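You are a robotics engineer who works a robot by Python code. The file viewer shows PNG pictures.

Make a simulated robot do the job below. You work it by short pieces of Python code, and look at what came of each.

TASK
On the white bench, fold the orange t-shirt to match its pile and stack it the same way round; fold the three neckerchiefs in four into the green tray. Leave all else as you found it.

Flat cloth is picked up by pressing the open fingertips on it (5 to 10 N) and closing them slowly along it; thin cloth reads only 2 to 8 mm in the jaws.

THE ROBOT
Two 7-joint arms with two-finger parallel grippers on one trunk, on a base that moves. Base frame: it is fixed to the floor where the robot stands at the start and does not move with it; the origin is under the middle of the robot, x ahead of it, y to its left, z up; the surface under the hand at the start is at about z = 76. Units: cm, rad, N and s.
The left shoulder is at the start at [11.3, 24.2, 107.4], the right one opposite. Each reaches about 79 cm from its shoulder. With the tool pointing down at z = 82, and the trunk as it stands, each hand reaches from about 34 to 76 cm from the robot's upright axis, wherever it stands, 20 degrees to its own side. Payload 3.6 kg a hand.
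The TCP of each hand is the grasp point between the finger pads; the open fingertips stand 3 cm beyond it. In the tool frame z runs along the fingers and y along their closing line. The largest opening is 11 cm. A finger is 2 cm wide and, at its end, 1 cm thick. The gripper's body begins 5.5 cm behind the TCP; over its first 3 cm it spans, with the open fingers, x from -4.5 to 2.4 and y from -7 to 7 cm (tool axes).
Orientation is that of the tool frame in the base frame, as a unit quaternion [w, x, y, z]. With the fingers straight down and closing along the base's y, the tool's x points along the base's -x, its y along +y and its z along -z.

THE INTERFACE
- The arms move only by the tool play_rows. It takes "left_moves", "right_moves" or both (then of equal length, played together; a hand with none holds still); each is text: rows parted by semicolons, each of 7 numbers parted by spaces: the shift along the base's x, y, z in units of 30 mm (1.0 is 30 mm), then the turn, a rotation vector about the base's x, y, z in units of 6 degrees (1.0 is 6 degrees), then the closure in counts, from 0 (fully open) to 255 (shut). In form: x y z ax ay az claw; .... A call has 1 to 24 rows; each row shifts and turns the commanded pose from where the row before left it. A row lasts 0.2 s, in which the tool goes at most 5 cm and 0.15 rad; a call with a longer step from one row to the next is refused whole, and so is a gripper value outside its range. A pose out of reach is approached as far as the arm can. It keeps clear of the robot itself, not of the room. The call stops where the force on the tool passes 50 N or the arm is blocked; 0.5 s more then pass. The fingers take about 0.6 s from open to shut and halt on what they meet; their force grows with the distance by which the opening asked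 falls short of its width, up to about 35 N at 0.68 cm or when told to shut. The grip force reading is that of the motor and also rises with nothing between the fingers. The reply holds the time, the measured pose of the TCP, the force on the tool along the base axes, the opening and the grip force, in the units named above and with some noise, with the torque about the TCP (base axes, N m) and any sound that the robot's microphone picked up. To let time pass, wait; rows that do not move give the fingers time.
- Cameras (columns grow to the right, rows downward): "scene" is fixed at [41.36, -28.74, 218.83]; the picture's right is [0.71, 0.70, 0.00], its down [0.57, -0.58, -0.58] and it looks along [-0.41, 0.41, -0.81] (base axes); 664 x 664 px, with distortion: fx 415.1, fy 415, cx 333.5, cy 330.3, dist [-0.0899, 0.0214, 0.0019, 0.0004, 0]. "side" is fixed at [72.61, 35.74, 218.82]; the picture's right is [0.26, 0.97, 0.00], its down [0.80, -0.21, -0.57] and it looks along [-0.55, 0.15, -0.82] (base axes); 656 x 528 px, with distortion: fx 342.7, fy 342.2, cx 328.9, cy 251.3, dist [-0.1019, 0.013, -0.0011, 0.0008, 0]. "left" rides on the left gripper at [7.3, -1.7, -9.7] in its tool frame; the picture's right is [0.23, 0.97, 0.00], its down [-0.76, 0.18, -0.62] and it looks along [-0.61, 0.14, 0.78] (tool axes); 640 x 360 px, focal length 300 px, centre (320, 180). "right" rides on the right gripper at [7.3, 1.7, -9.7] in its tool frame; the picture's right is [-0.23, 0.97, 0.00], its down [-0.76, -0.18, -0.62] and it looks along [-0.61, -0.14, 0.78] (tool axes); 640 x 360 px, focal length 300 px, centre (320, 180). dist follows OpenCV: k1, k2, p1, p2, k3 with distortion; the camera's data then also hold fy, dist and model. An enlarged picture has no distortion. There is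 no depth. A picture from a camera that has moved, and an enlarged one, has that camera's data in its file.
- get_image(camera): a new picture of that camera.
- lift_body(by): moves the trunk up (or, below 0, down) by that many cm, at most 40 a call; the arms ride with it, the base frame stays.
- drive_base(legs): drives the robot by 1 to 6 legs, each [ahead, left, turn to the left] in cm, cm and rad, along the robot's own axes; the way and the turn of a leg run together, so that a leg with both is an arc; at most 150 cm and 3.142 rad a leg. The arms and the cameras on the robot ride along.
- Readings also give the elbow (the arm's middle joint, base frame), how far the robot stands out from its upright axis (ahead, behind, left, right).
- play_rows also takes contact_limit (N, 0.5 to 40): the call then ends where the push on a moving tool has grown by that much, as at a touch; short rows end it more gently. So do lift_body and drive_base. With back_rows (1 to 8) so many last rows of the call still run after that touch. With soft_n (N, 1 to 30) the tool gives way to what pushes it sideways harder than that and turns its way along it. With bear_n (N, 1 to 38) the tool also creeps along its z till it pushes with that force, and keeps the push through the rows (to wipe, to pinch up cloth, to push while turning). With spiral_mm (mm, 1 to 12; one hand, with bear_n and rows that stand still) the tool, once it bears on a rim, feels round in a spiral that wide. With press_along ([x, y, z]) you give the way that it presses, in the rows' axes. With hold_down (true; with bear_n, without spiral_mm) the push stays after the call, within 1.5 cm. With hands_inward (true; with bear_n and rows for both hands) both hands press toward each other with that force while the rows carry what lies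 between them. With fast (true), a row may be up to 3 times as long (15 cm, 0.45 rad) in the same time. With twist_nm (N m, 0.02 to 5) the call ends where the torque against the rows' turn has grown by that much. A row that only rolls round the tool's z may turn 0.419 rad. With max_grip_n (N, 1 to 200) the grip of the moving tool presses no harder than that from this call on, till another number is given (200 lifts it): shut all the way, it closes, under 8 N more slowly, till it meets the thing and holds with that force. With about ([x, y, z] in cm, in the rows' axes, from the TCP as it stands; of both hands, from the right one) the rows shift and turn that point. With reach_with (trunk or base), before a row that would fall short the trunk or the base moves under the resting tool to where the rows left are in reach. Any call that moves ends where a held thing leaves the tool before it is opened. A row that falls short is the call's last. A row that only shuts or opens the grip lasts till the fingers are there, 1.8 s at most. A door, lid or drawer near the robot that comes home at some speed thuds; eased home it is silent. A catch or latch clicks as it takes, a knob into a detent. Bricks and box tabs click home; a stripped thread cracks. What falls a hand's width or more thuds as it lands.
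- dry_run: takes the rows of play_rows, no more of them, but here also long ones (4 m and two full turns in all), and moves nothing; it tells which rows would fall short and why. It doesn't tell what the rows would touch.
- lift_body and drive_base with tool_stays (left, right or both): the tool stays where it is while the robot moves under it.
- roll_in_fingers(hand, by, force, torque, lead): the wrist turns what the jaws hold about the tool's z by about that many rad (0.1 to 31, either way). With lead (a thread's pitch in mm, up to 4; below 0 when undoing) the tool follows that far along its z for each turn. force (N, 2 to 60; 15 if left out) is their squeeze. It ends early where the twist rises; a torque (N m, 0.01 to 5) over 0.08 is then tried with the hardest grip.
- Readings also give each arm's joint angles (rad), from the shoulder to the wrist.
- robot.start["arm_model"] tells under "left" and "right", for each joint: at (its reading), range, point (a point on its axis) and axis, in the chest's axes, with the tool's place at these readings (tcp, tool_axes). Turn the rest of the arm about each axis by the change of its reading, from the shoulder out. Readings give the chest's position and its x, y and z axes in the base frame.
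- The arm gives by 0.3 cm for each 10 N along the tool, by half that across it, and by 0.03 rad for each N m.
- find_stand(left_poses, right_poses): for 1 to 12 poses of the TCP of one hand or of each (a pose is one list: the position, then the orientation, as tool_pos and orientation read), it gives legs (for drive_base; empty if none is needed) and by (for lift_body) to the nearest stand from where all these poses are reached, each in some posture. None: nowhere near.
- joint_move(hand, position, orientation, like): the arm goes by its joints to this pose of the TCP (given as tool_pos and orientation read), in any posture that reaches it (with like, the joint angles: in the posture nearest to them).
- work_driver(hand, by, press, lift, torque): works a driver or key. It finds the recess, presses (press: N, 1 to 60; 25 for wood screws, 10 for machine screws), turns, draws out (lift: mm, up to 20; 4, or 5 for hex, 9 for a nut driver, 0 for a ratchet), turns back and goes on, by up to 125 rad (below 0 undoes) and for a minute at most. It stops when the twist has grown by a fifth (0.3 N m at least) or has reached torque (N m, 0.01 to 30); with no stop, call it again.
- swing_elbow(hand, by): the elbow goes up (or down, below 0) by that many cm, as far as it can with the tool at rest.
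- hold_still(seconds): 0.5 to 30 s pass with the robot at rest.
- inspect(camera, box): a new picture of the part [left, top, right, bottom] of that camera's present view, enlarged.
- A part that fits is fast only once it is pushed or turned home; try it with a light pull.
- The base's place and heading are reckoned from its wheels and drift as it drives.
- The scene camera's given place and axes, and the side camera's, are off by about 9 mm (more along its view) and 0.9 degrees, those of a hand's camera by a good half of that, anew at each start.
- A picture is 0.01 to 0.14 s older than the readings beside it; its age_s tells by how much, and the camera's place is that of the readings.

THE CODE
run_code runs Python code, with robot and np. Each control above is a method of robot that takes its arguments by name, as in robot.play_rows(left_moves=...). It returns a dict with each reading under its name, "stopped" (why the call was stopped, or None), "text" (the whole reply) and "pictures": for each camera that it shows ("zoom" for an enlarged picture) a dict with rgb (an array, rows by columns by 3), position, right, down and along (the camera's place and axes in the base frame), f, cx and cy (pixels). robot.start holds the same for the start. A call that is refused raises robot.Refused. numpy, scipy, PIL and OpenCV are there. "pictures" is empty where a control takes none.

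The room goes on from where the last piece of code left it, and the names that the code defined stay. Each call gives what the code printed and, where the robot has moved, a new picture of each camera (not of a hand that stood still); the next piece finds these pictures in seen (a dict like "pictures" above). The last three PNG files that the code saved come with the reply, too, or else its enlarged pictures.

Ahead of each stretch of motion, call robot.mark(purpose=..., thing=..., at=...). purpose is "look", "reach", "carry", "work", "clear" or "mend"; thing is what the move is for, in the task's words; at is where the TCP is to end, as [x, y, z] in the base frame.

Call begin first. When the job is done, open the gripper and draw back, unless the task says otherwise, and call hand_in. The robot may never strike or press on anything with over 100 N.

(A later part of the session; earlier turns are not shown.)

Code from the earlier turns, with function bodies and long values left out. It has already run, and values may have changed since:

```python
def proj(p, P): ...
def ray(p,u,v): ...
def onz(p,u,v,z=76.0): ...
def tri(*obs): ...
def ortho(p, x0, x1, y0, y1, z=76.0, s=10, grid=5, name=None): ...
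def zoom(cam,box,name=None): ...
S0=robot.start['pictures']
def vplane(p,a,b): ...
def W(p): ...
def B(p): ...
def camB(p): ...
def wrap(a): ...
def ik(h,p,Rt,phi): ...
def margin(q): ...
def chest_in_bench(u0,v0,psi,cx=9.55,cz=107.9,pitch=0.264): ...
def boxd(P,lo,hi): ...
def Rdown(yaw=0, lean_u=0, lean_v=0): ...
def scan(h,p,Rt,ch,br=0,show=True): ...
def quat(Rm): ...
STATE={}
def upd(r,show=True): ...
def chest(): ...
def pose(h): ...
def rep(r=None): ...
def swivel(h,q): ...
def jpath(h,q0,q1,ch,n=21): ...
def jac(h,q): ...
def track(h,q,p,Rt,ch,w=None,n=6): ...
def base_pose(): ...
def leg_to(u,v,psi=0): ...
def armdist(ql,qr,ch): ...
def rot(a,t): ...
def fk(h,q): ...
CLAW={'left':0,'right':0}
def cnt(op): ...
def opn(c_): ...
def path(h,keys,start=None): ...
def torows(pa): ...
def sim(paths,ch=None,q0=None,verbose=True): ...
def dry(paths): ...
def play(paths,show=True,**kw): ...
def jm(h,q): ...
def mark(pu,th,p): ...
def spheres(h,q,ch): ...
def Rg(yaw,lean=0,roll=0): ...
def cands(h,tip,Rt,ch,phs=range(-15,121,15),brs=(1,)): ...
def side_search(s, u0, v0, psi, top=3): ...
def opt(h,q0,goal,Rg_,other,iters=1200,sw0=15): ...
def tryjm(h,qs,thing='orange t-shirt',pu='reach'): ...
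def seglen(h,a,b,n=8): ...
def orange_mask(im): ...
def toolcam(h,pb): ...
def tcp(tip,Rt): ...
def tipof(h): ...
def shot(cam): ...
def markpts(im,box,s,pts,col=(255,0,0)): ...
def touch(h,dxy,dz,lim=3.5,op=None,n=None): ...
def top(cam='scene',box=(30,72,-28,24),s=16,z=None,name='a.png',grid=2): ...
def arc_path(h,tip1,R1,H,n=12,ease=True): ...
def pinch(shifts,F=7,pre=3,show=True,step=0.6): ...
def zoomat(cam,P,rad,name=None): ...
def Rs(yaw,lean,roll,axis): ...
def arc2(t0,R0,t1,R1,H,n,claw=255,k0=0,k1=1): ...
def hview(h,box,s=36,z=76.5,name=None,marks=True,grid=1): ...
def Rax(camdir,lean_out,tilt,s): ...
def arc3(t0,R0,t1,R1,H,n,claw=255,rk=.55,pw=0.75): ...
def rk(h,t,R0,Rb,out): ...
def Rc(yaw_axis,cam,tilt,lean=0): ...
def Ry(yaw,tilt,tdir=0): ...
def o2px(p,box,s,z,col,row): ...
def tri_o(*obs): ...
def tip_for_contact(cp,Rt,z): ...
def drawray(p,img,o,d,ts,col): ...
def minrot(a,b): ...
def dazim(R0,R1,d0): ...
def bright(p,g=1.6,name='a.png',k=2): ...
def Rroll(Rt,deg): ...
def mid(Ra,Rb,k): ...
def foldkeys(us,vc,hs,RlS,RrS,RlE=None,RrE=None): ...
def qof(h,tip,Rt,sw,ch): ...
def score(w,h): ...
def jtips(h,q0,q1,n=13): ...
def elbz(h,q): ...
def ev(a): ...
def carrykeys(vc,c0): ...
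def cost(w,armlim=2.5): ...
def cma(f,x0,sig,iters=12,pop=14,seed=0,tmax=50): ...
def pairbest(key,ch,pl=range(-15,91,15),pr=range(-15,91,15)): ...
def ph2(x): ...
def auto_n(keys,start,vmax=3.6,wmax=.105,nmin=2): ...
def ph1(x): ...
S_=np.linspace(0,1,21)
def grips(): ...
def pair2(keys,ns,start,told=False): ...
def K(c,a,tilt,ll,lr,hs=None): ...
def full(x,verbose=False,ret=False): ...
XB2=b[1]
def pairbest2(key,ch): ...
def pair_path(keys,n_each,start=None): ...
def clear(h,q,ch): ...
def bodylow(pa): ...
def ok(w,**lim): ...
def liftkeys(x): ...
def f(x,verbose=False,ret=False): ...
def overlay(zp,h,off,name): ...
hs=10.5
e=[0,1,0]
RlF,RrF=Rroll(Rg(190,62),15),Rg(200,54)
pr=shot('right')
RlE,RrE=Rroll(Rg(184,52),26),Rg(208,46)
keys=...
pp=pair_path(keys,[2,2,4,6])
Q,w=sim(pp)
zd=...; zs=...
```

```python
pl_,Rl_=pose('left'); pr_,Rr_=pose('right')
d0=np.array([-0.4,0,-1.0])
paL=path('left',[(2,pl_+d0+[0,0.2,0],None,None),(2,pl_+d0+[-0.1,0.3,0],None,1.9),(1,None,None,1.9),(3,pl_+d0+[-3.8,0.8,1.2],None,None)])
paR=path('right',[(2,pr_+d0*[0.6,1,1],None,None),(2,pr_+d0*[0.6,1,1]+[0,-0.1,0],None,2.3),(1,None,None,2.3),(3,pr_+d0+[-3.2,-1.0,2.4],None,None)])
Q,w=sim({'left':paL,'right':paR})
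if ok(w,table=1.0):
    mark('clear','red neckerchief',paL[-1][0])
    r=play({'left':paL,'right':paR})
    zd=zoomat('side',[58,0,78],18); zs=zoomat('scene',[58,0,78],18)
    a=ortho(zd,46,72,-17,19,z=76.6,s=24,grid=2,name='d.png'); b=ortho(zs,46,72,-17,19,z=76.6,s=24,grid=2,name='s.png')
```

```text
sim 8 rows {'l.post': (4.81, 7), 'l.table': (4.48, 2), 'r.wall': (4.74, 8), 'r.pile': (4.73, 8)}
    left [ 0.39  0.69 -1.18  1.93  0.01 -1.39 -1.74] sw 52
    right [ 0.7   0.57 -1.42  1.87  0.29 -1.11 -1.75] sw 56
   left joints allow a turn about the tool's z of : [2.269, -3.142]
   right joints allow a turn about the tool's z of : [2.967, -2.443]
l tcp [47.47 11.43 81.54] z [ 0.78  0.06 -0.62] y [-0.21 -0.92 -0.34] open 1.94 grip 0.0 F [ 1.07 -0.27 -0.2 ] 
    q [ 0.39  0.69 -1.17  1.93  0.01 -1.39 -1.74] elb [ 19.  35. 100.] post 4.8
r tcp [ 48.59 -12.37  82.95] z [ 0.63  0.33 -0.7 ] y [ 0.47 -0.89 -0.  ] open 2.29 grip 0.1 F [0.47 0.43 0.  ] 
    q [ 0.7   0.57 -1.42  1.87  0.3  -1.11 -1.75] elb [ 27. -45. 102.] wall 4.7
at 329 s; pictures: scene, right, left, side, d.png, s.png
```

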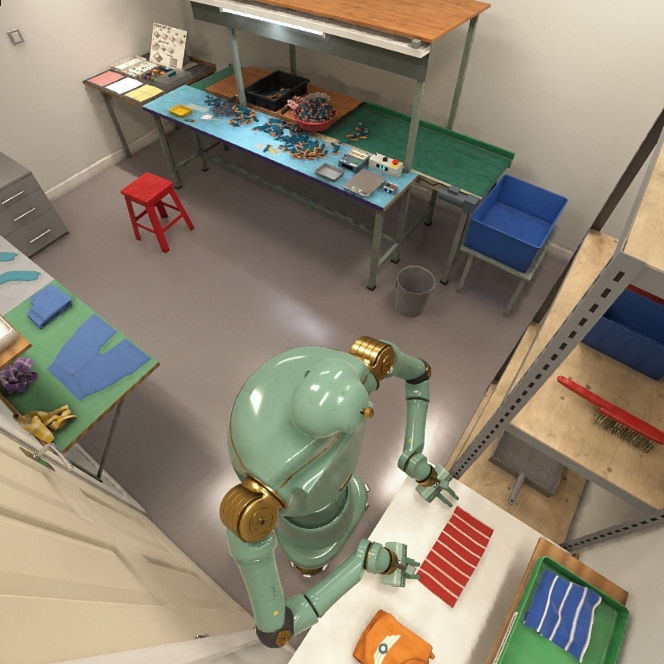

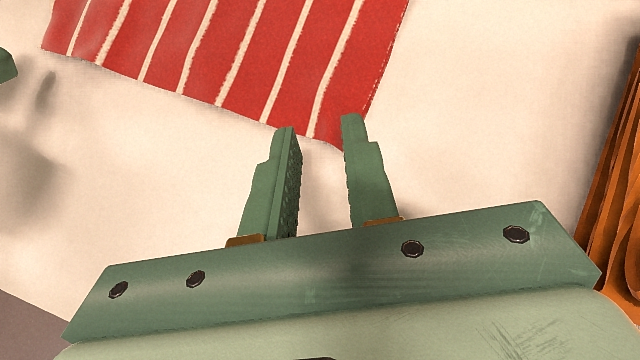

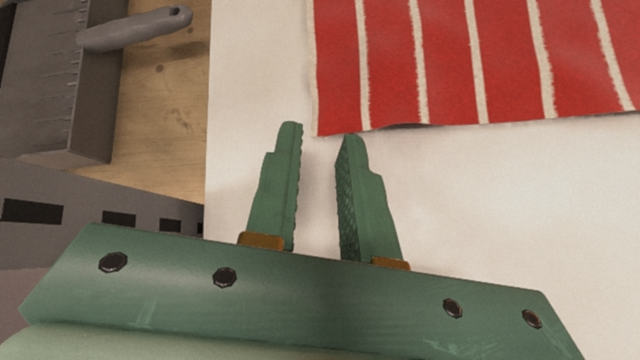

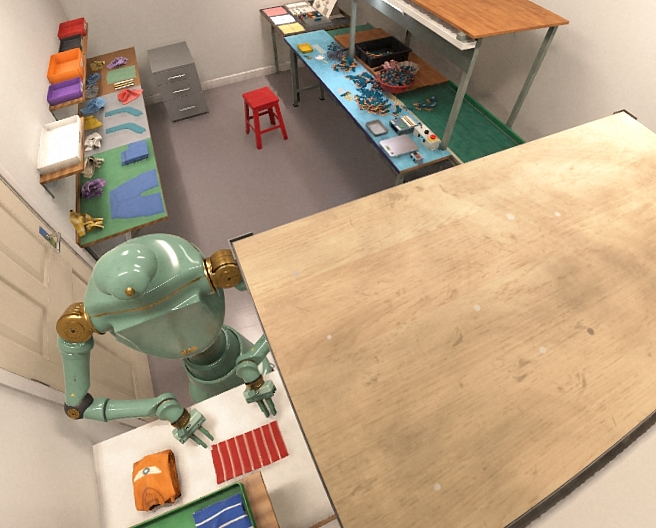

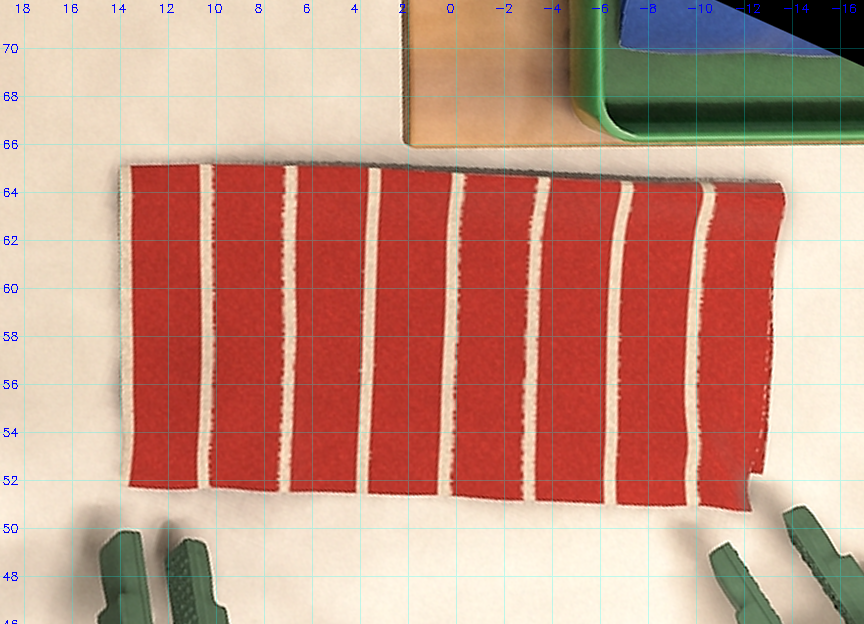

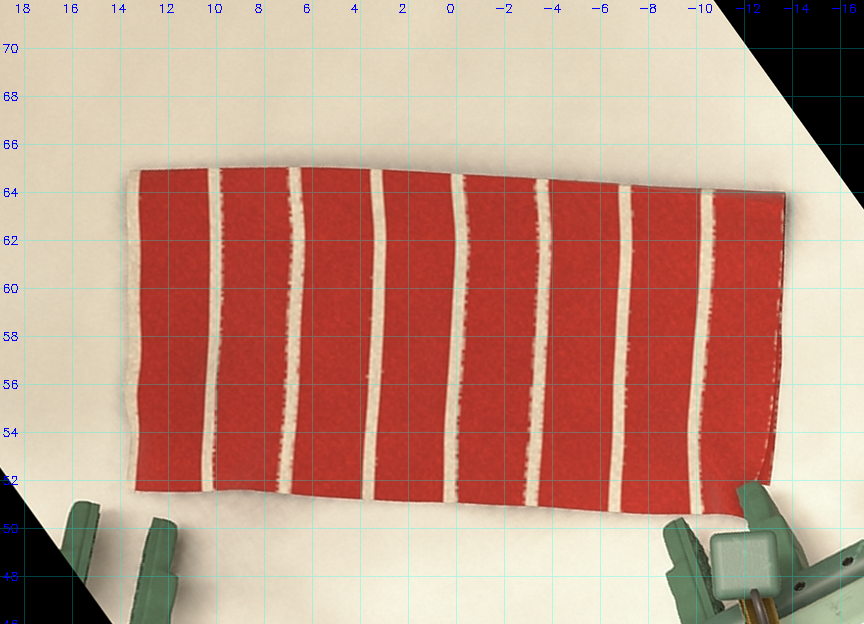

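```python
import linecache
LOFF=np.array([0,-1.35,0]); ch=chest()
Rl,Rr=Rg(180,16),Rg(0,40)
tl=tip_for_contact([61.8,0.15],Rl,76.5)+LOFF; tr=tip_for_contact([53.8,0.35],Rr,76.5); print(tl,tr)
tlh=tl+[-1.5,-2.5,7.5]; trh=tr+[-2,-4,5.5]
ql0=np.array(STATE['left_joint angles']); qr0=np.array(STATE['right_joint angles'])
qlh=qof('left',tlh,Rl,40,ch); qrh=qof('right',trh,Rr,57,ch); print(qlh,qrh)
print('L first:',jpath('left',ql0,qlh,ch),min(armdist(ql0+(qlh-ql0)*s,qr0,ch) for s in S_)); print(jtips('left',ql0,qlh,9).round(1).tolist())
print('then R:',jpath('right',qr0,qrh,ch),min(armdist(qlh,qr0+(qrh-qr0)*s,ch) for s in S_)); print(jtips('right',qr0,qrh,9).round(1).tolist())
print('R first',min(armdist(ql0,qr0+(qrh-qr0)*s,ch) for s in S_),min(armdist(ql0+(qlh-ql0)*s,qrh,ch) for s in S_))
pl=path('left',[(4,tcp(tl+[0,0,2.6],Rl),Rl,4.2),(2,tcp(tl+[0,0,.7],Rl),Rl,4.2)],start=(tcp(tlh,Rl),Rl,CLAW['left'])); pr=path('right',[(4,tcp(tr+[0,0,2.6],Rr),Rr,3.),(2,tcp(tr+[0,0,.7],Rr),Rr,3.)],start=(tcp(trh,Rr),Rr,CLAW['right']))
Q,w=sim({'left':pl,'right':pr},q0={'left':qlh,'right':qrh}); print(ok(w),w['arms'])
```

```text
[62.76 -1.2  76.78] [54.57  0.35 77.14]
[ 0.94  0.07 -1.01  1.2   1.06 -1.78 -1.72] [ 0.97  0.12 -1.63  1.58  0.71 -1.75  2.15]
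L first: (np.float64(4.6), np.float64(80.9), {'post': 3.4, 'rackshelf': 14.4, 'wall': 44.8, 'shelf': 5.4, 'table': 5.7, 'torso': 6.4, 'camarm': 7.8, 'pile': 17.1, 'back': 23.1}) 8.084593811679543
[[49.8, 11.6, 79.8], [52.4, 11.1, 79.1], [54.6, 10.2, 78.8], [56.6, 8.8, 78.8], [58.2, 7.1, 79.2], [59.5, 4.9, 80.0], [60.5, 2.3, 81.1], [61.0, -0.5, 82.5], [61.2, -3.7, 84.4]]
then R: (np.float64(1.2), np.float64(82.6), {'post': 18.9, 'rackshelf': 29.7, 'wall': 4.7, 'shelf': 21.0, 'table': 6.7, 'torso': 6.9, 'camarm': 3.9, 'pile': 4.8, 'back': 38.8}) 3.368357448477126
[[50.5, -11.3, 80.9], [50.8, -10.3, 80.6], [51.1, -9.3, 80.4], [51.4, -8.3, 80.4], [51.6, -7.3, 80.5], [51.8, -6.4, 80.8], [52.1, -5.4, 81.3], [52.3, -4.6, 81.9], [52.5, -3.7, 82.7]]
R first 4.070834617743726 -1.7897714619086273
sim 6 rows {'l.post': (4.21, 3), 'r.torso': (3.73, 6), 'arms': (1.98, 4)}
    left [ 0.92  0.05 -1.05  0.94  0.95 -1.47 -1.93] sw 43
    right [ 0.96 -0.06 -1.7   1.21  0.61 -1.5   2.08] sw 59
True (1.98, 4)
at 329 s; pictures: none, as the robot has not moved
```

```python
tlh=tl+[-1.8,-2.0,9.0]; trh=tr+[-2,-4,6.2]
qlh=qof('left',tlh,Rl,40,ch); qrh=qof('right',trh,Rr,57,ch)
print(jpath('left',ql0,qlh,ch),jtips('left',ql0,qlh)[:,2].min(),min(armdist(qlh,qr0+(qrh-qr0)*s,ch) for s in S_))
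r=tryjm('left',[qlh],thing='red neckerchief',pu='reach')
if r and not r['stopped']:
    qq=np.array(STATE['left_joint angles']); d_=min(armdist(qq,qr0+(qrh-qr0)*s,ch) for s in S_); print(d_)
    if d_>1.5:
        r=tryjm('right',[qrh],thing='red neckerchief',pu='reach')
        print(swivel('left',np.array(STATE['left_joint angles'])),swivel('right',np.array(STATE['right_joint angles'])))
        box=(48,68,-12,12); hview('left',box,s=30,z=76.6,name='a.png'); hview('right',box,s=30,z=76.6,name='b.png')
```

```text
(np.float64(4.5), np.float64(81.3), {'post': 3.0, 'rackshelf': 14.1, 'wall': 45.3, 'shelf': 4.3, 'table': 5.8, 'torso': 6.8, 'camarm': 7.6, 'pile': 18.2, 'back': 23.4}) 79.24808756956502 3.248222044629963
l tcp [60.06 -3.19 88.79] z [ 0.27  0.   -0.96] y [ 0. -1. -0.] open 1.94 grip 0.1 F [ 0.49 -0.08 -0.2 ] 
    q [ 0.94  0.09 -0.99  1.26  1.11 -1.86 -1.68] elb [ 35.  18. 105.] shelf 4.2
r tcp [ 48.58 -12.36  82.9 ] z [ 0.63  0.33 -0.7 ] y [ 0.47 -0.89 -0.  ] open 2.29 grip 0.1 F [ 0.26  0.36 -0.1 ] 
    q [ 0.7   0.57 -1.42  1.87  0.3  -1.11 -1.75] elb [ 27. -45. 102.] wall 4.7
accepted [ 0.94  0.09 -0.99  1.27  1.1  -1.85 -1.68] 331.2
3.290001733047907
l tcp [60.05 -3.17 88.75] z [ 0.27  0.   -0.96] y [ 0. -1.  0.] open 1.94 grip 0.0 F [ 0.49 -0.08 -0.1 ] 
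    q [ 0.94  0.09 -0.99  1.26  1.11 -1.86 -1.68] elb [ 35.  18. 105.] shelf 4.2
r tcp [50.66 -3.72 85.83] z [ 0.64 -0.   -0.76] y [ 0.  1. -0.] open 2.29 grip 0.0 F [0.39 0.55 0.  ] 
    q [ 0.92  0.13 -1.54  1.6   0.68 -1.79  2.09] elb [ 34. -32. 104.] torso 6.5
accepted [ 0.98  0.13 -1.62  1.6   0.73 -1.77  2.15] 335.3
40.163503656485524 51.483242505493926
at 335 s; pictures: scene, right, left, side, a.png, b.png
```

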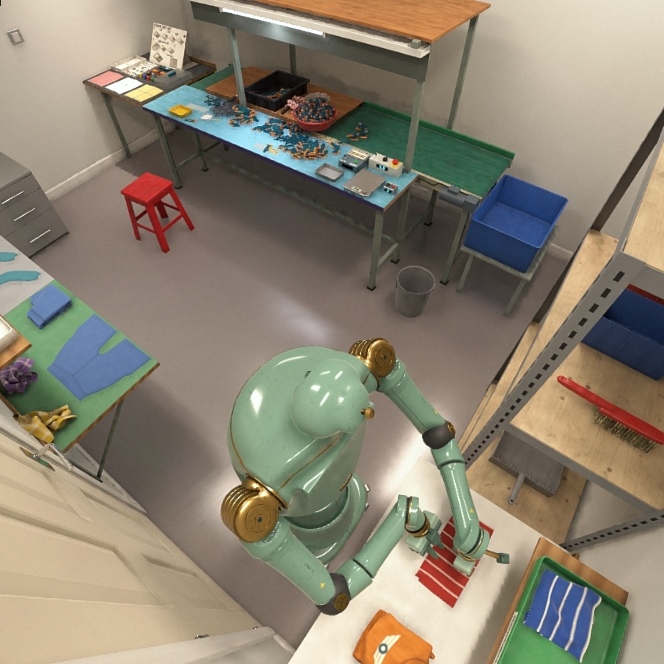

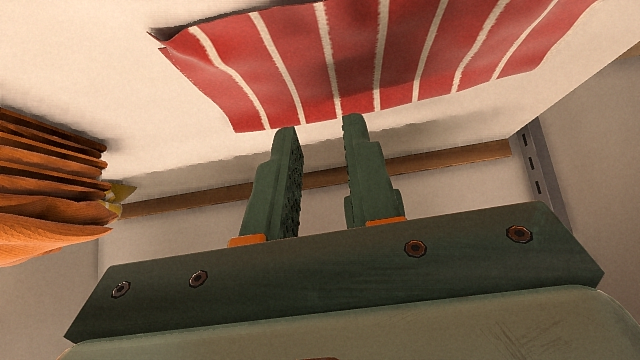

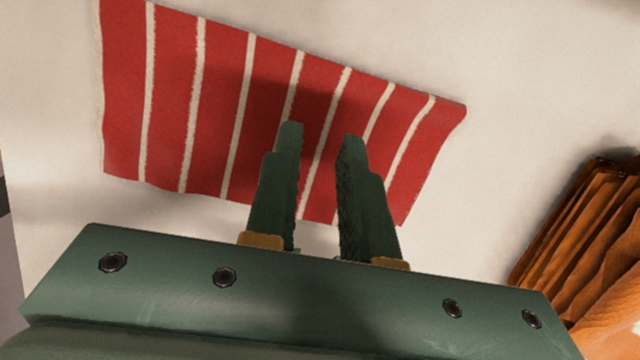

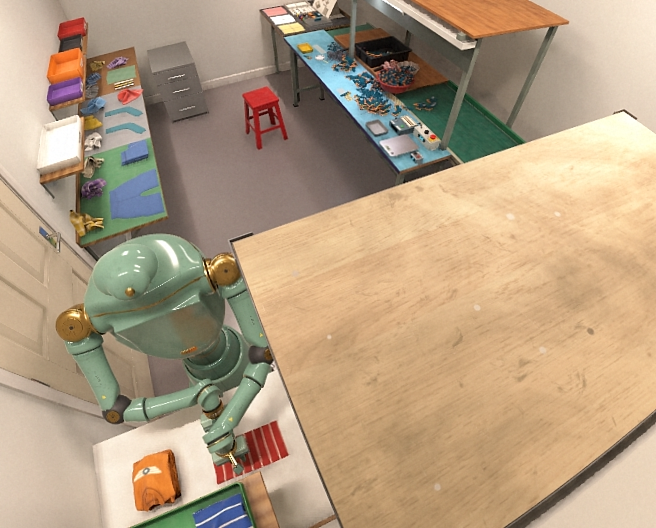

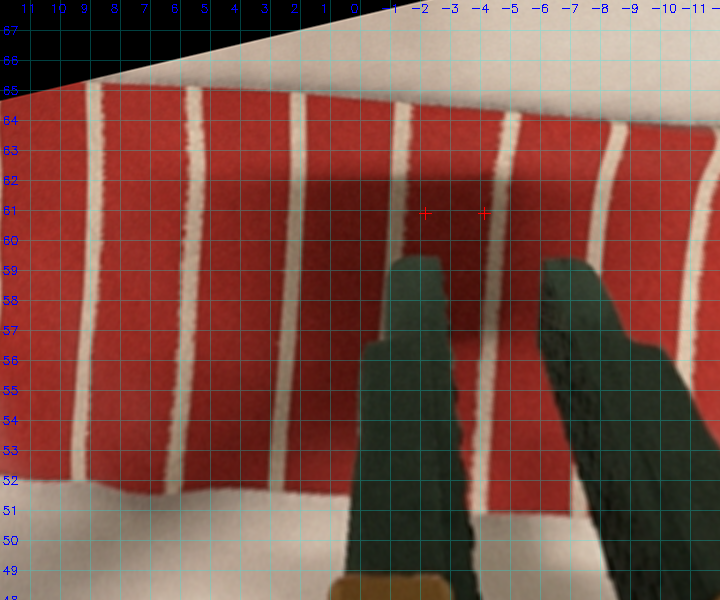

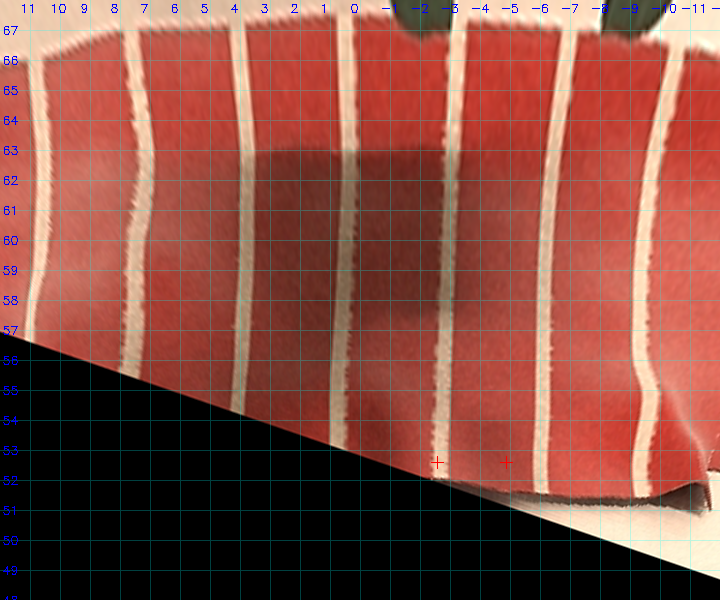

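```python
tl=tip_for_contact([61.5,-1.1],Rl,76.5); tr=tip_for_contact([54.0,.8],Rr,76.5); print(tl,tr)
pl=path('left',[(4,tcp(tl+[0,0,2.8],Rl),Rl,4.2),(2,tcp(tl+[0,0,.7],Rl),Rl,4.2)]); pr=path('right',[(4,tcp(tr+[0,0,2.6],Rr),Rr,3.),(2,tcp(tr+[0,0,.7],Rr),Rr,3.)])
Q,w=sim({'left':pl,'right':pr})
if ok(w,table=0):
    mark('reach','red neckerchief',tcp(tr,Rr)); r=play({'left':pl,'right':pr},show=False)
    print(r['stopped'])
    if not r['stopped']:
        r=pinch({'left':np.zeros(3),'right':np.zeros(3)},F=8,pre=4,step=.55); print(tipof('left'),tipof('right'))
        zl=zoomat('left',tipof('left'),6); bright(zl,1.8,'a.png'); zr=zoomat('right',tipof('right'),5); bright(zr,1.6,'b.png'); zd=zoomat('side',[58,0,78],14,'c.png')
```

```text
[62.46 -1.1  76.78] [54.77  0.8  77.14]
sim 6 rows {'l.post': (3.93, 3), 'r.torso': (3.17, 6), 'arms': (1.6, 5)}
    left [ 0.91  0.06 -1.06  0.96  0.95 -1.48 -1.92] sw 43
    right [ 0.92 -0.08 -1.63  1.18  0.57 -1.49  2.02] sw 54
None
   left_mean force : [-0.03, 0.18, 7.34]
   right_mean force : [1.01, 0.74, 7.21]
   left joints allow a turn about the tool's z of : [1.047, -2.094]
   right joints allow a turn about the tool's z of : [1.396, -2.967]
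l tcp [61.6  -1.11 79.56] z [ 0.28 -0.   -0.96] y [-0. -1.  0.] open 0.41 grip 5.7 F [-0.6  0.7  9.8] 
    q [ 0.91  0.05 -1.06  0.93  0.93 -1.44 -1.94] elb [ 34.  16. 104.] post 4.9
r tcp [52.76  0.93 79.37] z [ 0.64  0.01 -0.76] y [-0.01  1.    0.  ] open 0.23 grip 34.9 F [1.88 1.01 7.  ] 
    q [ 0.9  -0.08 -1.63  1.16  0.53 -1.46  2.01] elb [ 33. -26. 103.] torso 3.0
[62.44 -1.12 76.68] [54.7   0.96 77.08]
at 345 s; pictures: scene, right, left, side, a.png, b.png, c.png
```

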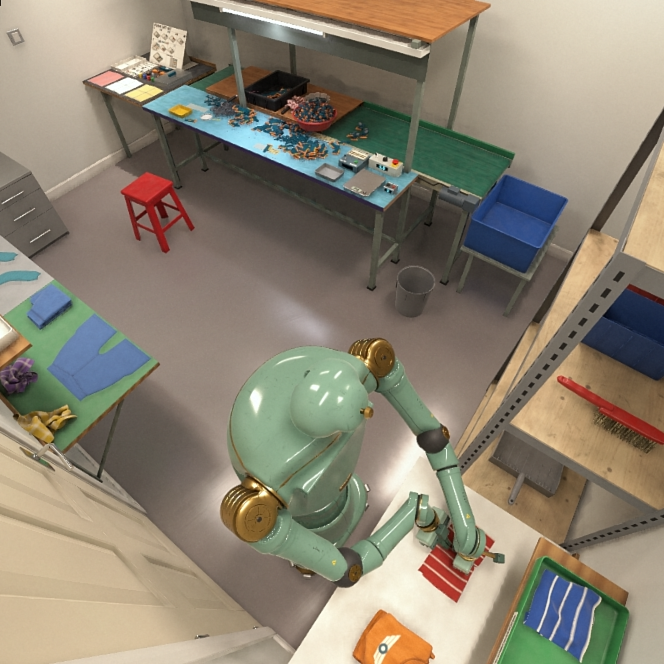

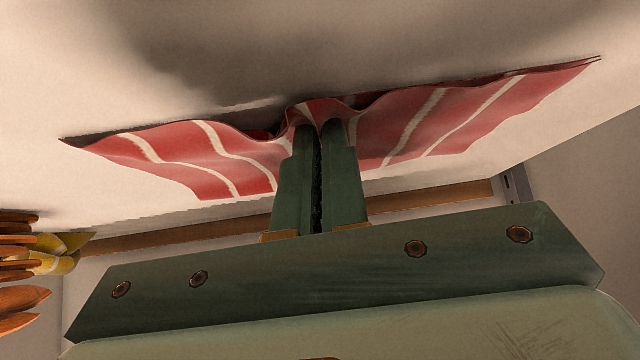

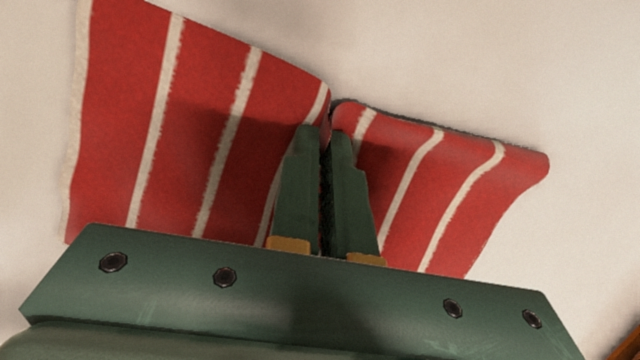

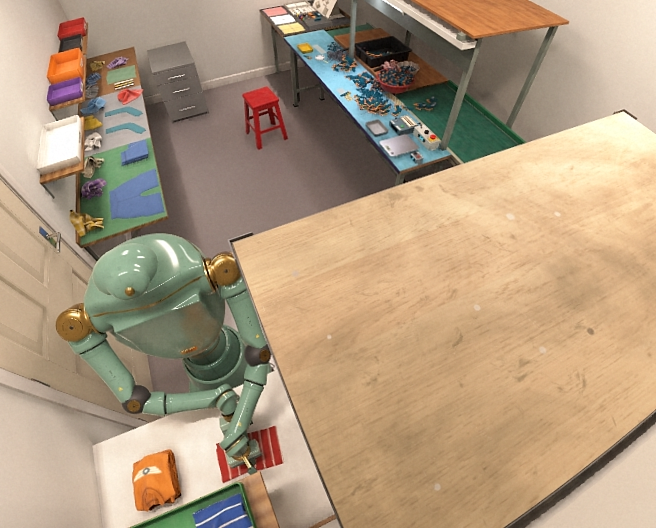

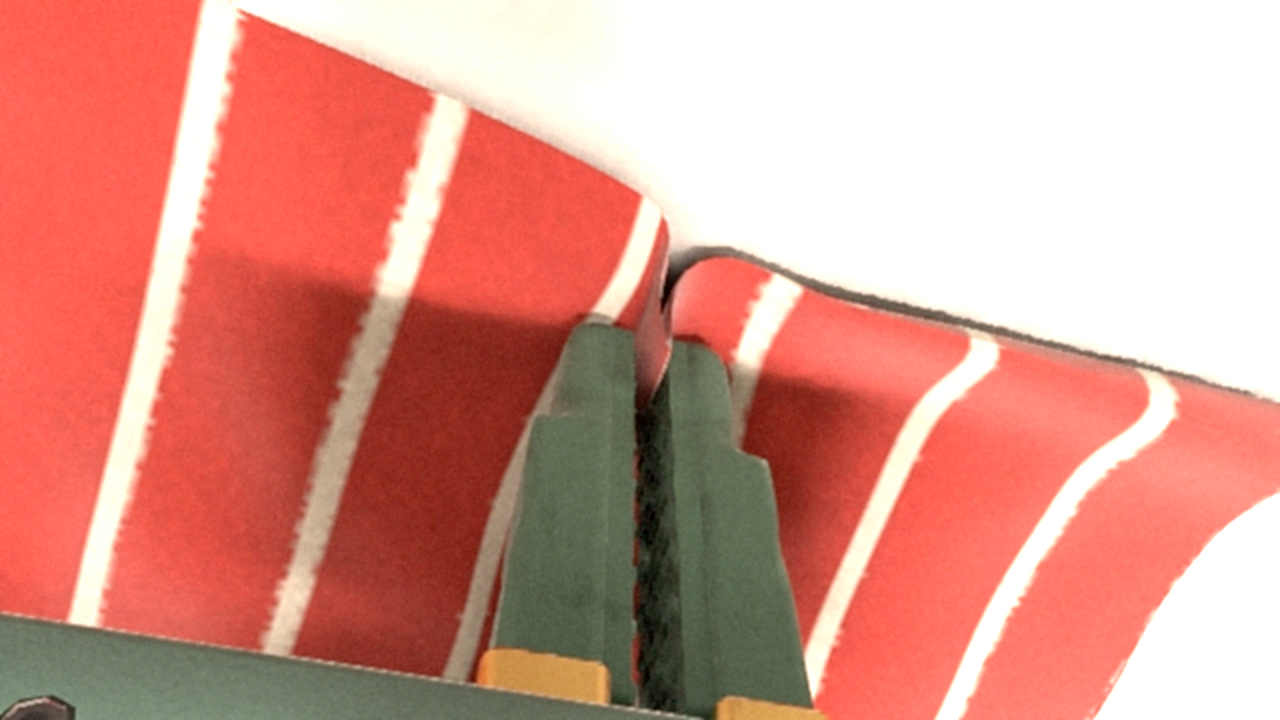

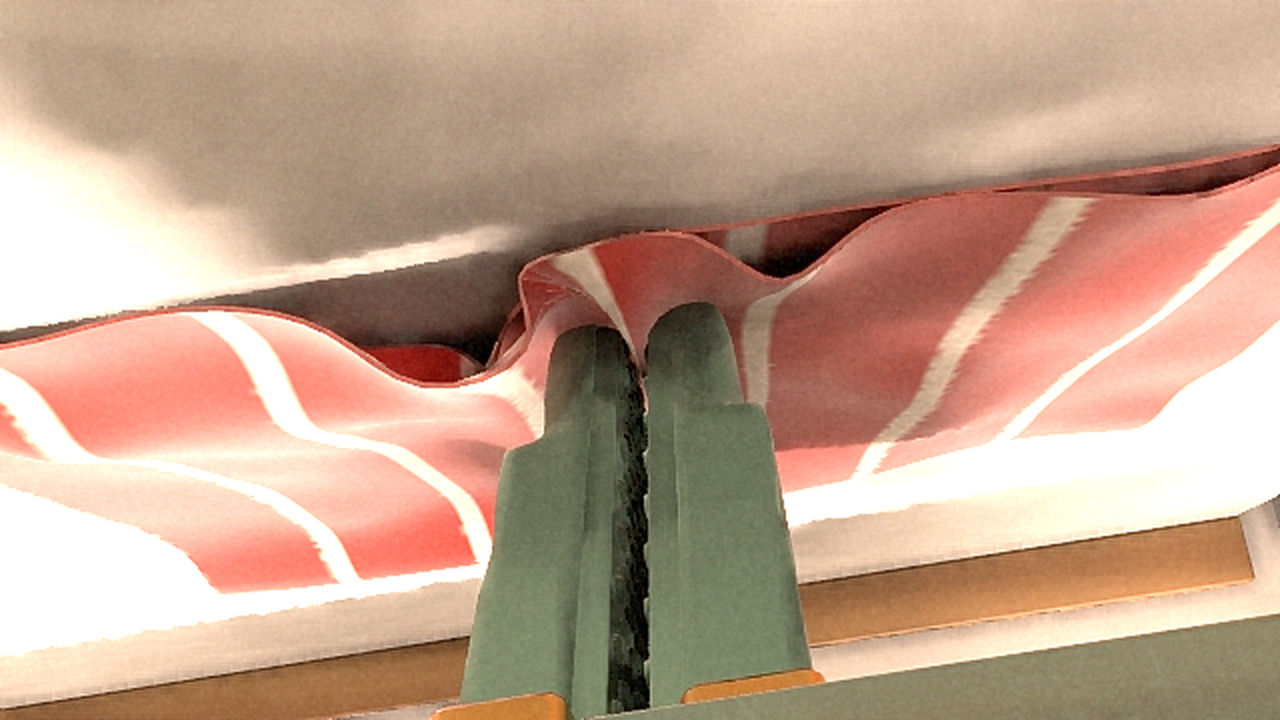

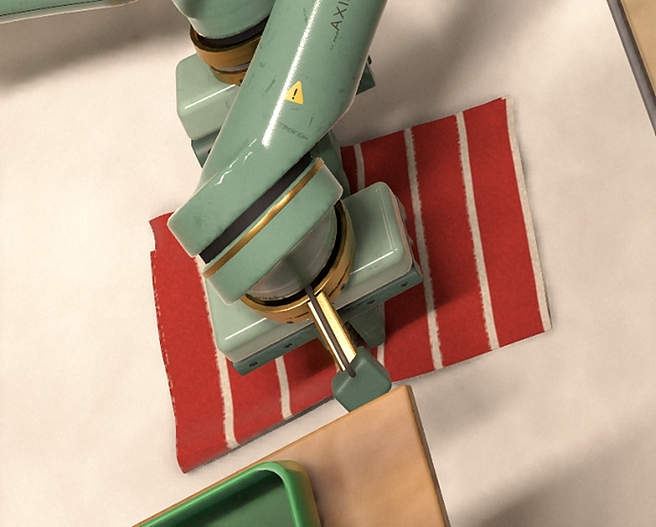

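```python
zs=zoomat('scene',[79,-17,111],22); zd=zoomat('side',[76,-17,111],22)
ortho(zs,66,92,-42,6,z=110.6,s=20,grid=2,name='s.png'); ortho(zd,66,92,-42,6,z=110.6,s=20,grid=2,name='d.png')
print({k:v for k,v in STATE.items() if 'stand' in k or 'robot' in k or 'out' in k}); print(base_pose())
```

```text
{'robot x, y, heading': [6.39, -6.06, 0.158], 'stands out': [63.0, 32.0, 32.0, 30.0], "left joints allow a turn about the tool's z of": [1.047, -2.094], "right joints allow a turn about the tool's z of": [1.396, -2.967]}
(np.float64(5.351136337576153), np.float64(-6.994357718666673), np.float64(-0.0008249619314839862))
at 345 s; pictures: s.png, d.png
```

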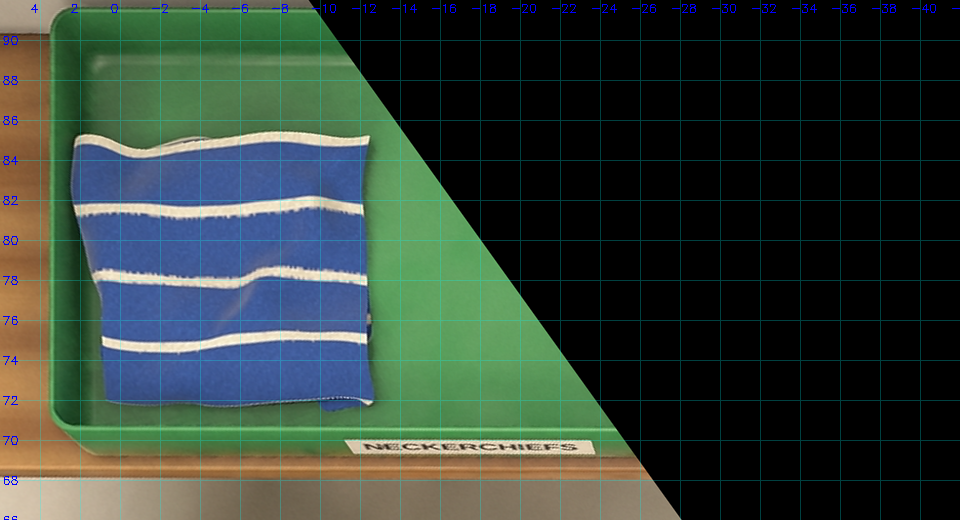

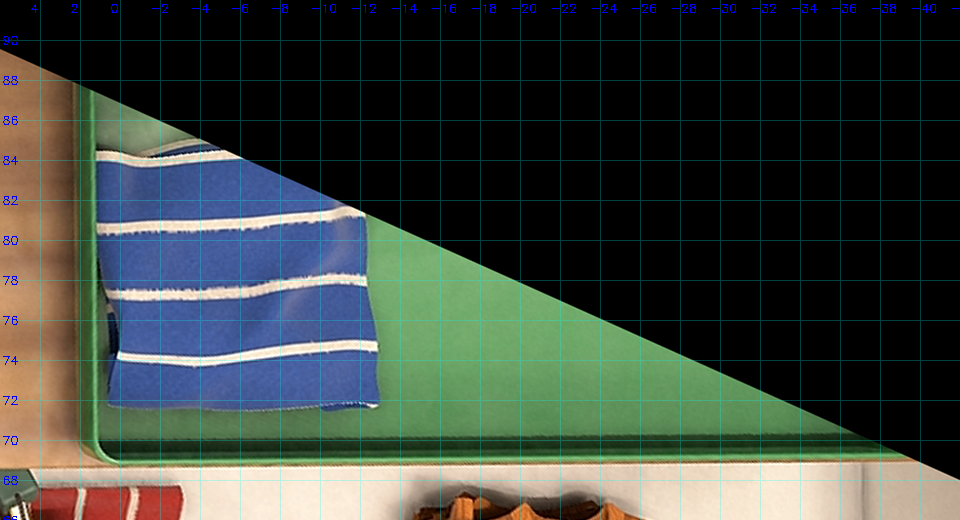

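```python
zs=zoomat('scene',[20,-7,20],55,'s.png'); zd=zoomat('side',[20,-7,20],55,'d.png')
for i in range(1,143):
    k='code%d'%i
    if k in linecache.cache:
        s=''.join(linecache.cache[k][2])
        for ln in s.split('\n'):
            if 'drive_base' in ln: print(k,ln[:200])
print(S0['text'] if 'text' in S0 else list(S0.keys())); print(robot.start['text'][:1500])
```

```text
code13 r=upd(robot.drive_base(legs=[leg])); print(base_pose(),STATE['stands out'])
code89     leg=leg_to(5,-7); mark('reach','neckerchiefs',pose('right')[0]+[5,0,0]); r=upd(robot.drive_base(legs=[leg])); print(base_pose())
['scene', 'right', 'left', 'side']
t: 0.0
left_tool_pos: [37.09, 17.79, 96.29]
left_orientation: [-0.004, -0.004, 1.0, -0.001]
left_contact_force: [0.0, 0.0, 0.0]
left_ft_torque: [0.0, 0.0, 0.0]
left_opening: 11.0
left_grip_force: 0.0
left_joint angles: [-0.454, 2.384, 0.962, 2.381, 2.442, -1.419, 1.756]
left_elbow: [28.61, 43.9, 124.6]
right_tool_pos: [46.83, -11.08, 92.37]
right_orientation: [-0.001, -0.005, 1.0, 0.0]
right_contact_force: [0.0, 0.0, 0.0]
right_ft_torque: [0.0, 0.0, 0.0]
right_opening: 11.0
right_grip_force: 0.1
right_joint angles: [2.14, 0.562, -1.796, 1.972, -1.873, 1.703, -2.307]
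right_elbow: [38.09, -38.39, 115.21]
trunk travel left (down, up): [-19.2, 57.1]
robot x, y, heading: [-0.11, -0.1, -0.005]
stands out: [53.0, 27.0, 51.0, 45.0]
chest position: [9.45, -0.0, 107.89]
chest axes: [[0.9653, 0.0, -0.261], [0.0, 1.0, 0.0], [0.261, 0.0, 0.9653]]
at 345 s; pictures: s.png, d.png
```

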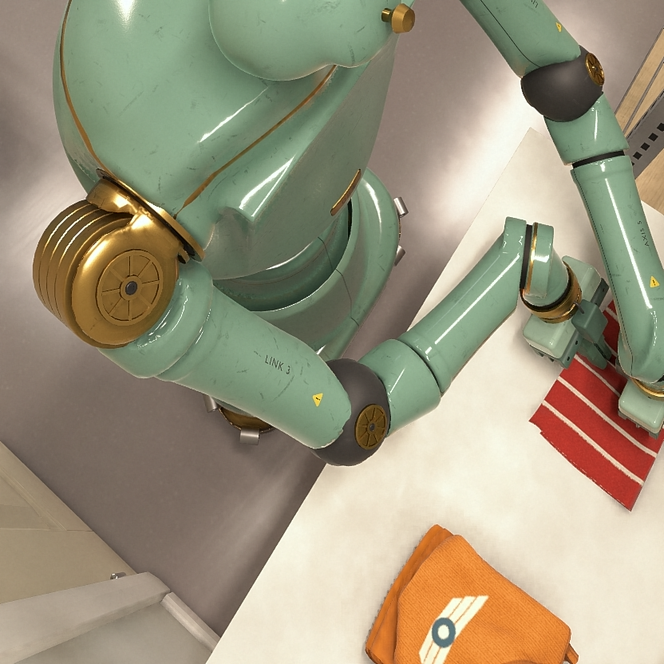

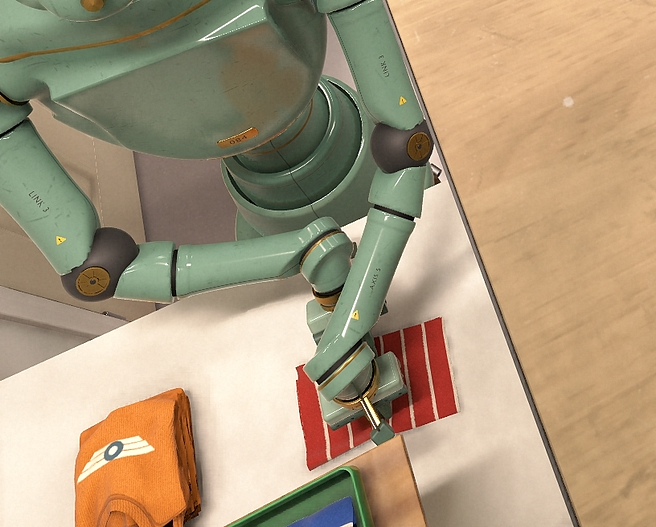

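```python
DEP={'left':1.0,'right':0.}
G=grips(); print(G[0],G[1]); HS=np.linalg.norm(G[0]-G[1])/2-.05; c0=(G[0]+G[1])/2; print(HS,c0)
print(np.degrees(np.arctan2(*(G[0]-G[1])[[1,0]]))-90)
def plan1(x,verbose=False,ret=False):
    keys=ph1(x[:12])+[K([x[12],-4.5,129],0,x[13],x[14],x[15],HS-.25)]
    ns=auto_n(keys,G); pp=pair2(keys,ns,G); Q,w=sim(pp,verbose=verbose)
    if ret: return keys,ns,pp,w,Q
    reg=.0006*((x[10]+5)**2+(x[14]+5)**2)+max(0,x[12]-60.5)**2+max(0,x[6]-60)**2+max(0,x[3]+70)**2*.05+max(0,-6-x[2])**2+max(0,100-x[8])**2*.1+max(0,x[5]-44)**2*.05+.0004*max(0,swivel('right',Q['right'])-60)**2
    return cost(w,armlim=1.8)+reg
X1=np.r_[XB2[:12],60.3,74,-14,15]
keys,ns,pp,w,Q=plan1(X1,True,True); print(ns,plan1(X1),ok(w))
```

```text
[62.16  0.23 77.64] [54.7   0.96 77.08]
3.710025411031825 [58.43  0.59 77.36]
-95.52310979551041
sim 31 rows {'l.post': (2.89, 13), 'l.torso': (2.86, 30), 'l.camarm': (4.31, 31), 'r.torso': (3.57, 1), 'r.camarm': (3.55, 31), 'arms': (1.68, 4)}
    left [ 0.94 -0.23 -0.33  2.12  0.62 -2.09 -0.67] sw 2
    right [ 2.04  0.47 -1.62  2.08  1.08 -1.57  0.52] sw 97
[4, 9, 10, 8] 1.0721758764875302 True
at 345 s; pictures: none, as the robot has not moved
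```

```python
ch0=chest(); bp0=base_pose(); print(ch0[0],chest_in_bench(*bp0,3.67,124.95,.098)[0])
def CH(b): return chest_in_bench(b[0],b[1],b[2],3.67,124.95,.098)
def ride(G_,b0,b1):
    Rz=rot([0,0,1],b1[2]-b0[2]); f=lambda P:np.array([b1[0],b1[1],0])+Rz@(np.array(P)-np.array([b0[0],b0[1],0]))
    return f(G_[0]),f(G_[1]),Rz@G_[2],Rz@G_[3]
def Gof(k):
    c_,e_,hs_,A_,B_=k; return np.array(c_,float)+np.array(e_)*hs_,np.array(c_,float)-np.array(e_)*hs_,A_,B_
def qG(G_,sl,sr,ch):
    return {h:qof(h,G_[i]+DEP[h]*G_[2+i][:,2],G_[2+i],s,ch) for h,i,s in(('left',0,sl),('right',1,sr))}
def keysE(x,vc,ue=75.3):
    a,l1,r1,l2,r2=x
    return [K([ue+11.2,vc,123.6],a,69,l1,r1,HS-.25),K([ue+9.8,vc,120.8],a,64,l1,r1,HS-.25),K([ue+4.4,vc,116.6],a,50,(l1+l2)/2,(r1+r2)/2,HS-.2),K([ue,vc,113.2],a,37,l2,r2,HS-.15)]
def plan2(x,vc=-18.7,verbose=False,ret=False):
    b=(x[0],x[1],x[2]/100); ch=CH(b); sl,sr=x[3:5]
    kE=keysE(x[5:10],vc); G1=Gof(K([76,vc+1,129.5],x[5],74,x[6],x[7],HS-.25)); q0=qG(G1,sl,sr,ch)
    if q0['left'] is None or q0['right'] is None: return 1e3
    ns=auto_n(kE,G1); pp=pair2(kE,ns,G1); Q,w=sim(pp,ch=ch,q0=q0,verbose=verbose)
    if ret: return kE,ns,pp,w,Q
    reg=max(0,x[0]-11)**2+.01*x[5]**2+.002*((x[1]+7)**2+(x[0]-5)**2)+.001*(x[8]**2+x[6]**2)
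    return cost(w,armlim=1.8)+reg+max(0,1.3-min(bodylow(pp['left'][-4:]),bodylow(pp['right'][-4:])))**2*3
X2=np.array([9.5,-12,-12,10,35,0,4,27,3,26.])
print(plan2(X2,verbose=True))
b,m,s=cma(plan2,X2,[1,2,4,10,10,3,4,4,4,4],iters=14,pop=16,tmax=50); print(b[0],b[1].round(1)); X2=b[1]; kE,ns,pp,w,Q=plan2(X2,verbose=True,ret=True); print(bodylow(pp['left']),bodylow(pp['right']))
```

```text
[  8.59  -6.89 124.99] [  9.02  -7.   124.95]
sim 12 rows {'l.shelf': (0.23, 10), 'l.torso': (1.64, 12), 'l.camarm': (3.64, 12), 'l.jl': (-0.02, 12), 'r.shelf': (0.14, 10), 'r.camarm': (4.67, 12), 'arms': (1.5, 6)}
    left [ 1.14 -0.42 -0.15  1.2   0.29 -2.13 -0.48] sw -8
    right [ 1.28  0.18 -0.68  1.28  1.42 -1.65 -0.64] sw 37
27.648
13.944200833943135 [  7.  -13.7  -5.3  34.7  10.9  -2.9  -8.6  16.9  -6.9  18.6]
sim 12 rows {'l.shelf': (0.08, 10), 'l.camarm': (3.56, 12), 'r.shelf': (0.86, 10), 'r.camarm': (4.4, 12), 'arms': (1.69, 1)}
    left [ 1.31 -0.09 -0.59  1.1   0.94 -1.89 -0.39] sw 26
    right [ 1.16 -0.17 -0.17  1.25  0.89 -1.98 -0.68] sw 2
0.0 0.05
at 345 s; pictures: none, as the robot has not moved
```

```python
def keysE(x,vc,ue=75.5):
    a,l1,r1,l2,r2,t1,t2,t3,t4=x
    return [K([ue+11.2,vc,123.6],a,t1,l1,r1,HS-.25),K([ue+9.6,vc,120.9],a,t2,l1,r1,HS-.25),K([ue+4.2,vc,116.8],a,t3,(l1+l2)/2,(r1+r2)/2,HS-.2),K([ue,vc,113.3],a,t4,l2,r2,HS-.15)]
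def plan2(x,vc=-18.7,verbose=False,ret=False):
    b=(x[0],x[1],x[2]/100); ch=CH(b); sl,sr=x[3:5]
    kE=keysE(x[5:14],vc); G1=Gof(K([76,vc+1,129.5],x[5],72,x[6],x[7],HS-.25)); q0=qG(G1,sl,sr,ch)
    if q0['left'] is None or q0['right'] is None: return 1e3
    ns=auto_n(kE,G1); pp=pair2(kE,ns,G1); Q,w=sim(pp,ch=ch,q0=q0,verbose=verbose)
    if ret: return kE,ns,pp,w,Q
    reg=max(0,x[0]-11)**2+.02*x[5]**2+.002*((x[1]+7)**2+(x[0]-5)**2)+.0005*(x[8]**2+x[6]**2)+.004*max(0,38-x[13])**2+.0003*(x[4]-50)**2
    w=dict(w)
    for h in 'lr': w[h+'.shelf']=(w[h+'.shelf'][0]+.9,0)
    return cost(w,armlim=1.8)+reg+max(0,1.5-min(bodylow(pp['left'][-8:]),bodylow(pp['right'][-8:])))**2*3
X2=np.array([8.5,-13.5,-8,30,30,-1,-6,19,-6,19.,64,55,38,30])
b,m,s=cma(plan2,X2,[1,2,4,10,10,2,4,4,4,4,4,4,4,4],iters=22,pop=16,tmax=100); print(b[0],b[1].round(1)); X2=b[1]; kE,ns,pp,w,Q=plan2(X2,verbose=True,ret=True); print(bodylow(pp['left']),bodylow(pp['right']),ns)
```

```text
0.6218051047254907 [  8.1 -15.   -2.2  24.4  42.4   0.3  -5.8  22.9  -8.1  18.9  77.8  58.4  38.2  30.8]
sim 14 rows {'l.shelf': (1.18, 14), 'l.torso': (4.95, 14), 'l.camarm': (3.46, 14), 'r.wall': (3.45, 1), 'r.shelf': (1.66, 14), 'r.camarm': (3.9, 14), 'arms': (2.2, 14)}
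    left [ 1.31 -0.22 -0.38  1.02  0.87 -2.04 -0.41] sw 13
    right [ 1.4   0.2  -0.79  1.18  1.47 -1.76 -0.44] sw 45
1.56 1.58 [4, 4, 4, 2]
at 345 s; pictures: none, as the robot has not moved
```

```python
k1=ph1(X1[:12]); n1=auto_n(k1,G); p1=pair2(k1,n1,G); Q1,w1=sim(p1); G1=Gof(k1[-1]); sl1=swivel('left',Q1['left'])
def plan3(x,vc=-18.7,verbose=False,ret=False):
    b=(x[0],x[1],x[2]/100); ch=CH(b); sr=x[4]; G2=ride(G1,bp0,b)
    q0={'left':Q1['left'],'right':qG(G1,sl1,sr,ch0)['right']}
    kE=[K([x[18],x[3],128.6],x[17],x[14],x[15],x[16],HS-.25),K([73,(x[3]+vc)/2,130],x[5],(x[14]+x[10])/2,x[6],x[7],HS-.25)]+keysE(x[5:14],vc)
    ns=auto_n(kE,G2); pp=pair2(kE,ns,G2); Q,w=sim(pp,ch=ch,q0=q0,verbose=verbose)
    if ret: return kE,ns,pp,w,Q
    reg=max(0,x[0]-11)**2+.02*x[5]**2+.002*((x[1]+7)**2+(x[0]-5)**2)+.0005*(x[8]**2+x[6]**2+x[15]**2)+.004*max(0,38-x[13])**2+max(0,x[18]-63)**2+.003*x[17]**2
    w=dict(w)
    for h in 'lr': w[h+'.shelf']=(w[h+'.shelf'][0]+.9,0)
    return cost(w,armlim=1.8)+reg+max(0,1.5-min(bodylow(pp['left'][-8:]),bodylow(pp['right'][-8:])))**2*3
X3=np.r_[X2[:3],-13,20,X2[5:14],74,-14,15,0,62.5]
print(plan3(X3,verbose=True))
b,m,s=cma(plan3,X3,[1,1.5,3,2,10,2,3,3,3,3,3,3,2,2,4,4,4,3,1],iters=18,pop=16,tmax=110); print(b[0],b[1].round(1)); X3=b[1]; kE,ns,pp,w,Q=plan3(X3,verbose=True,ret=True); print(bodylow(pp['left']),bodylow(pp['right']),ns)
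```

```text
sim 23 rows {'l.post': (2.89, 13), 'l.camarm': (4.83, 13), 'r.torso': (3.57, 1), 'r.camarm': (3.7, 17), 'arms': (1.68, 4)}
    left [ 0.29  0.25 -0.6   2.11  0.07 -1.1  -0.66] sw 16
    right [ 1.47  0.42 -1.97  2.04  0.25 -1.52  0.83] sw 92
sim 27 rows {'l.shelf': (1.18, 27), 'l.torso': (2.43, 7), 'l.camarm': (3.74, 27), 'l.jl': (0.1, 27), 'r.shelf': (1.66, 27), 'r.torso': (1.85, 7), 'r.camarm': (3.98, 27), 'r.jl': (0.13, 8), 'arms': (2.2, 27)}
    left [ 1.28 -0.31 -0.22  1.02  0.7  -2.05 -0.5 ] sw 2
    right [ 1.23 -0.1  -0.23  1.18  1.09 -2.09 -0.57] sw 7
1.8402610898859844
0.847242411655639 [  6.5 -16.5  -7.  -17.3  11.4   0.3  -5.2  24.1  -3.   22.4  79.2  59.9  37.   30.2  78.3 -22.3  23.1  -2.   62.3]
sim 27 rows {'l.shelf': (1.3, 27), 'l.camarm': (3.58, 27), 'r.shelf': (1.48, 27), 'r.torso': (2.94, 5), 'r.camarm': (4.61, 27), 'arms': (1.98, 27)}
    left [ 1.32 -0.23 -0.25  0.97  0.71 -2.08 -0.45] sw 6
    right [ 1.34 -0.15 -0.27  0.93  1.08 -1.88 -0.72] sw 10
1.87 1.4 [8, 4, 5, 4, 4, 2]
at 345 s; pictures: none, as the robot has not moved
```

```python
pt=pair2(k1,n1,G,told=True); k=n1[0]
mark('work','red neckerchief',pt['right'][-1][0]); r=play({h:pa[:k+1] for h,pa in pt.items()})
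zs=zoomat('scene',[55,0,81],13,'s.png'); zd=zoomat('side',[55,0,81],13,'d.png')
```

```text
left joints allow a turn about the tool's z of : [1.745, -1.92]
   right joints allow a turn about the tool's z of : [1.571, -2.793]
l tcp [55.45 -0.37 87.94] z [ 0.39  0.04 -0.92] y [ 0.11 -0.99 -0.  ] open 0.36 grip 4.2 F [-0.28 -0.46  0.3 ] 
    q [ 0.77  0.23 -1.01  1.6   0.96 -1.95 -1.43] elb [ 31.  22. 102.] post 4.5
r tcp [46.83 -0.14 88.27] z [ 0.69  0.06 -0.72] y [-0.09  1.   -0.  ] open 0.23 grip 35.2 F [ 1.15  0.22 -0.8 ] 
    q [ 0.87  0.07 -1.55  1.71  0.63 -1.92  2.1 ] elb [ 33. -30. 102.] torso 5.2
at 346 s; pictures: scene, right, left, side, s.png, d.png
```

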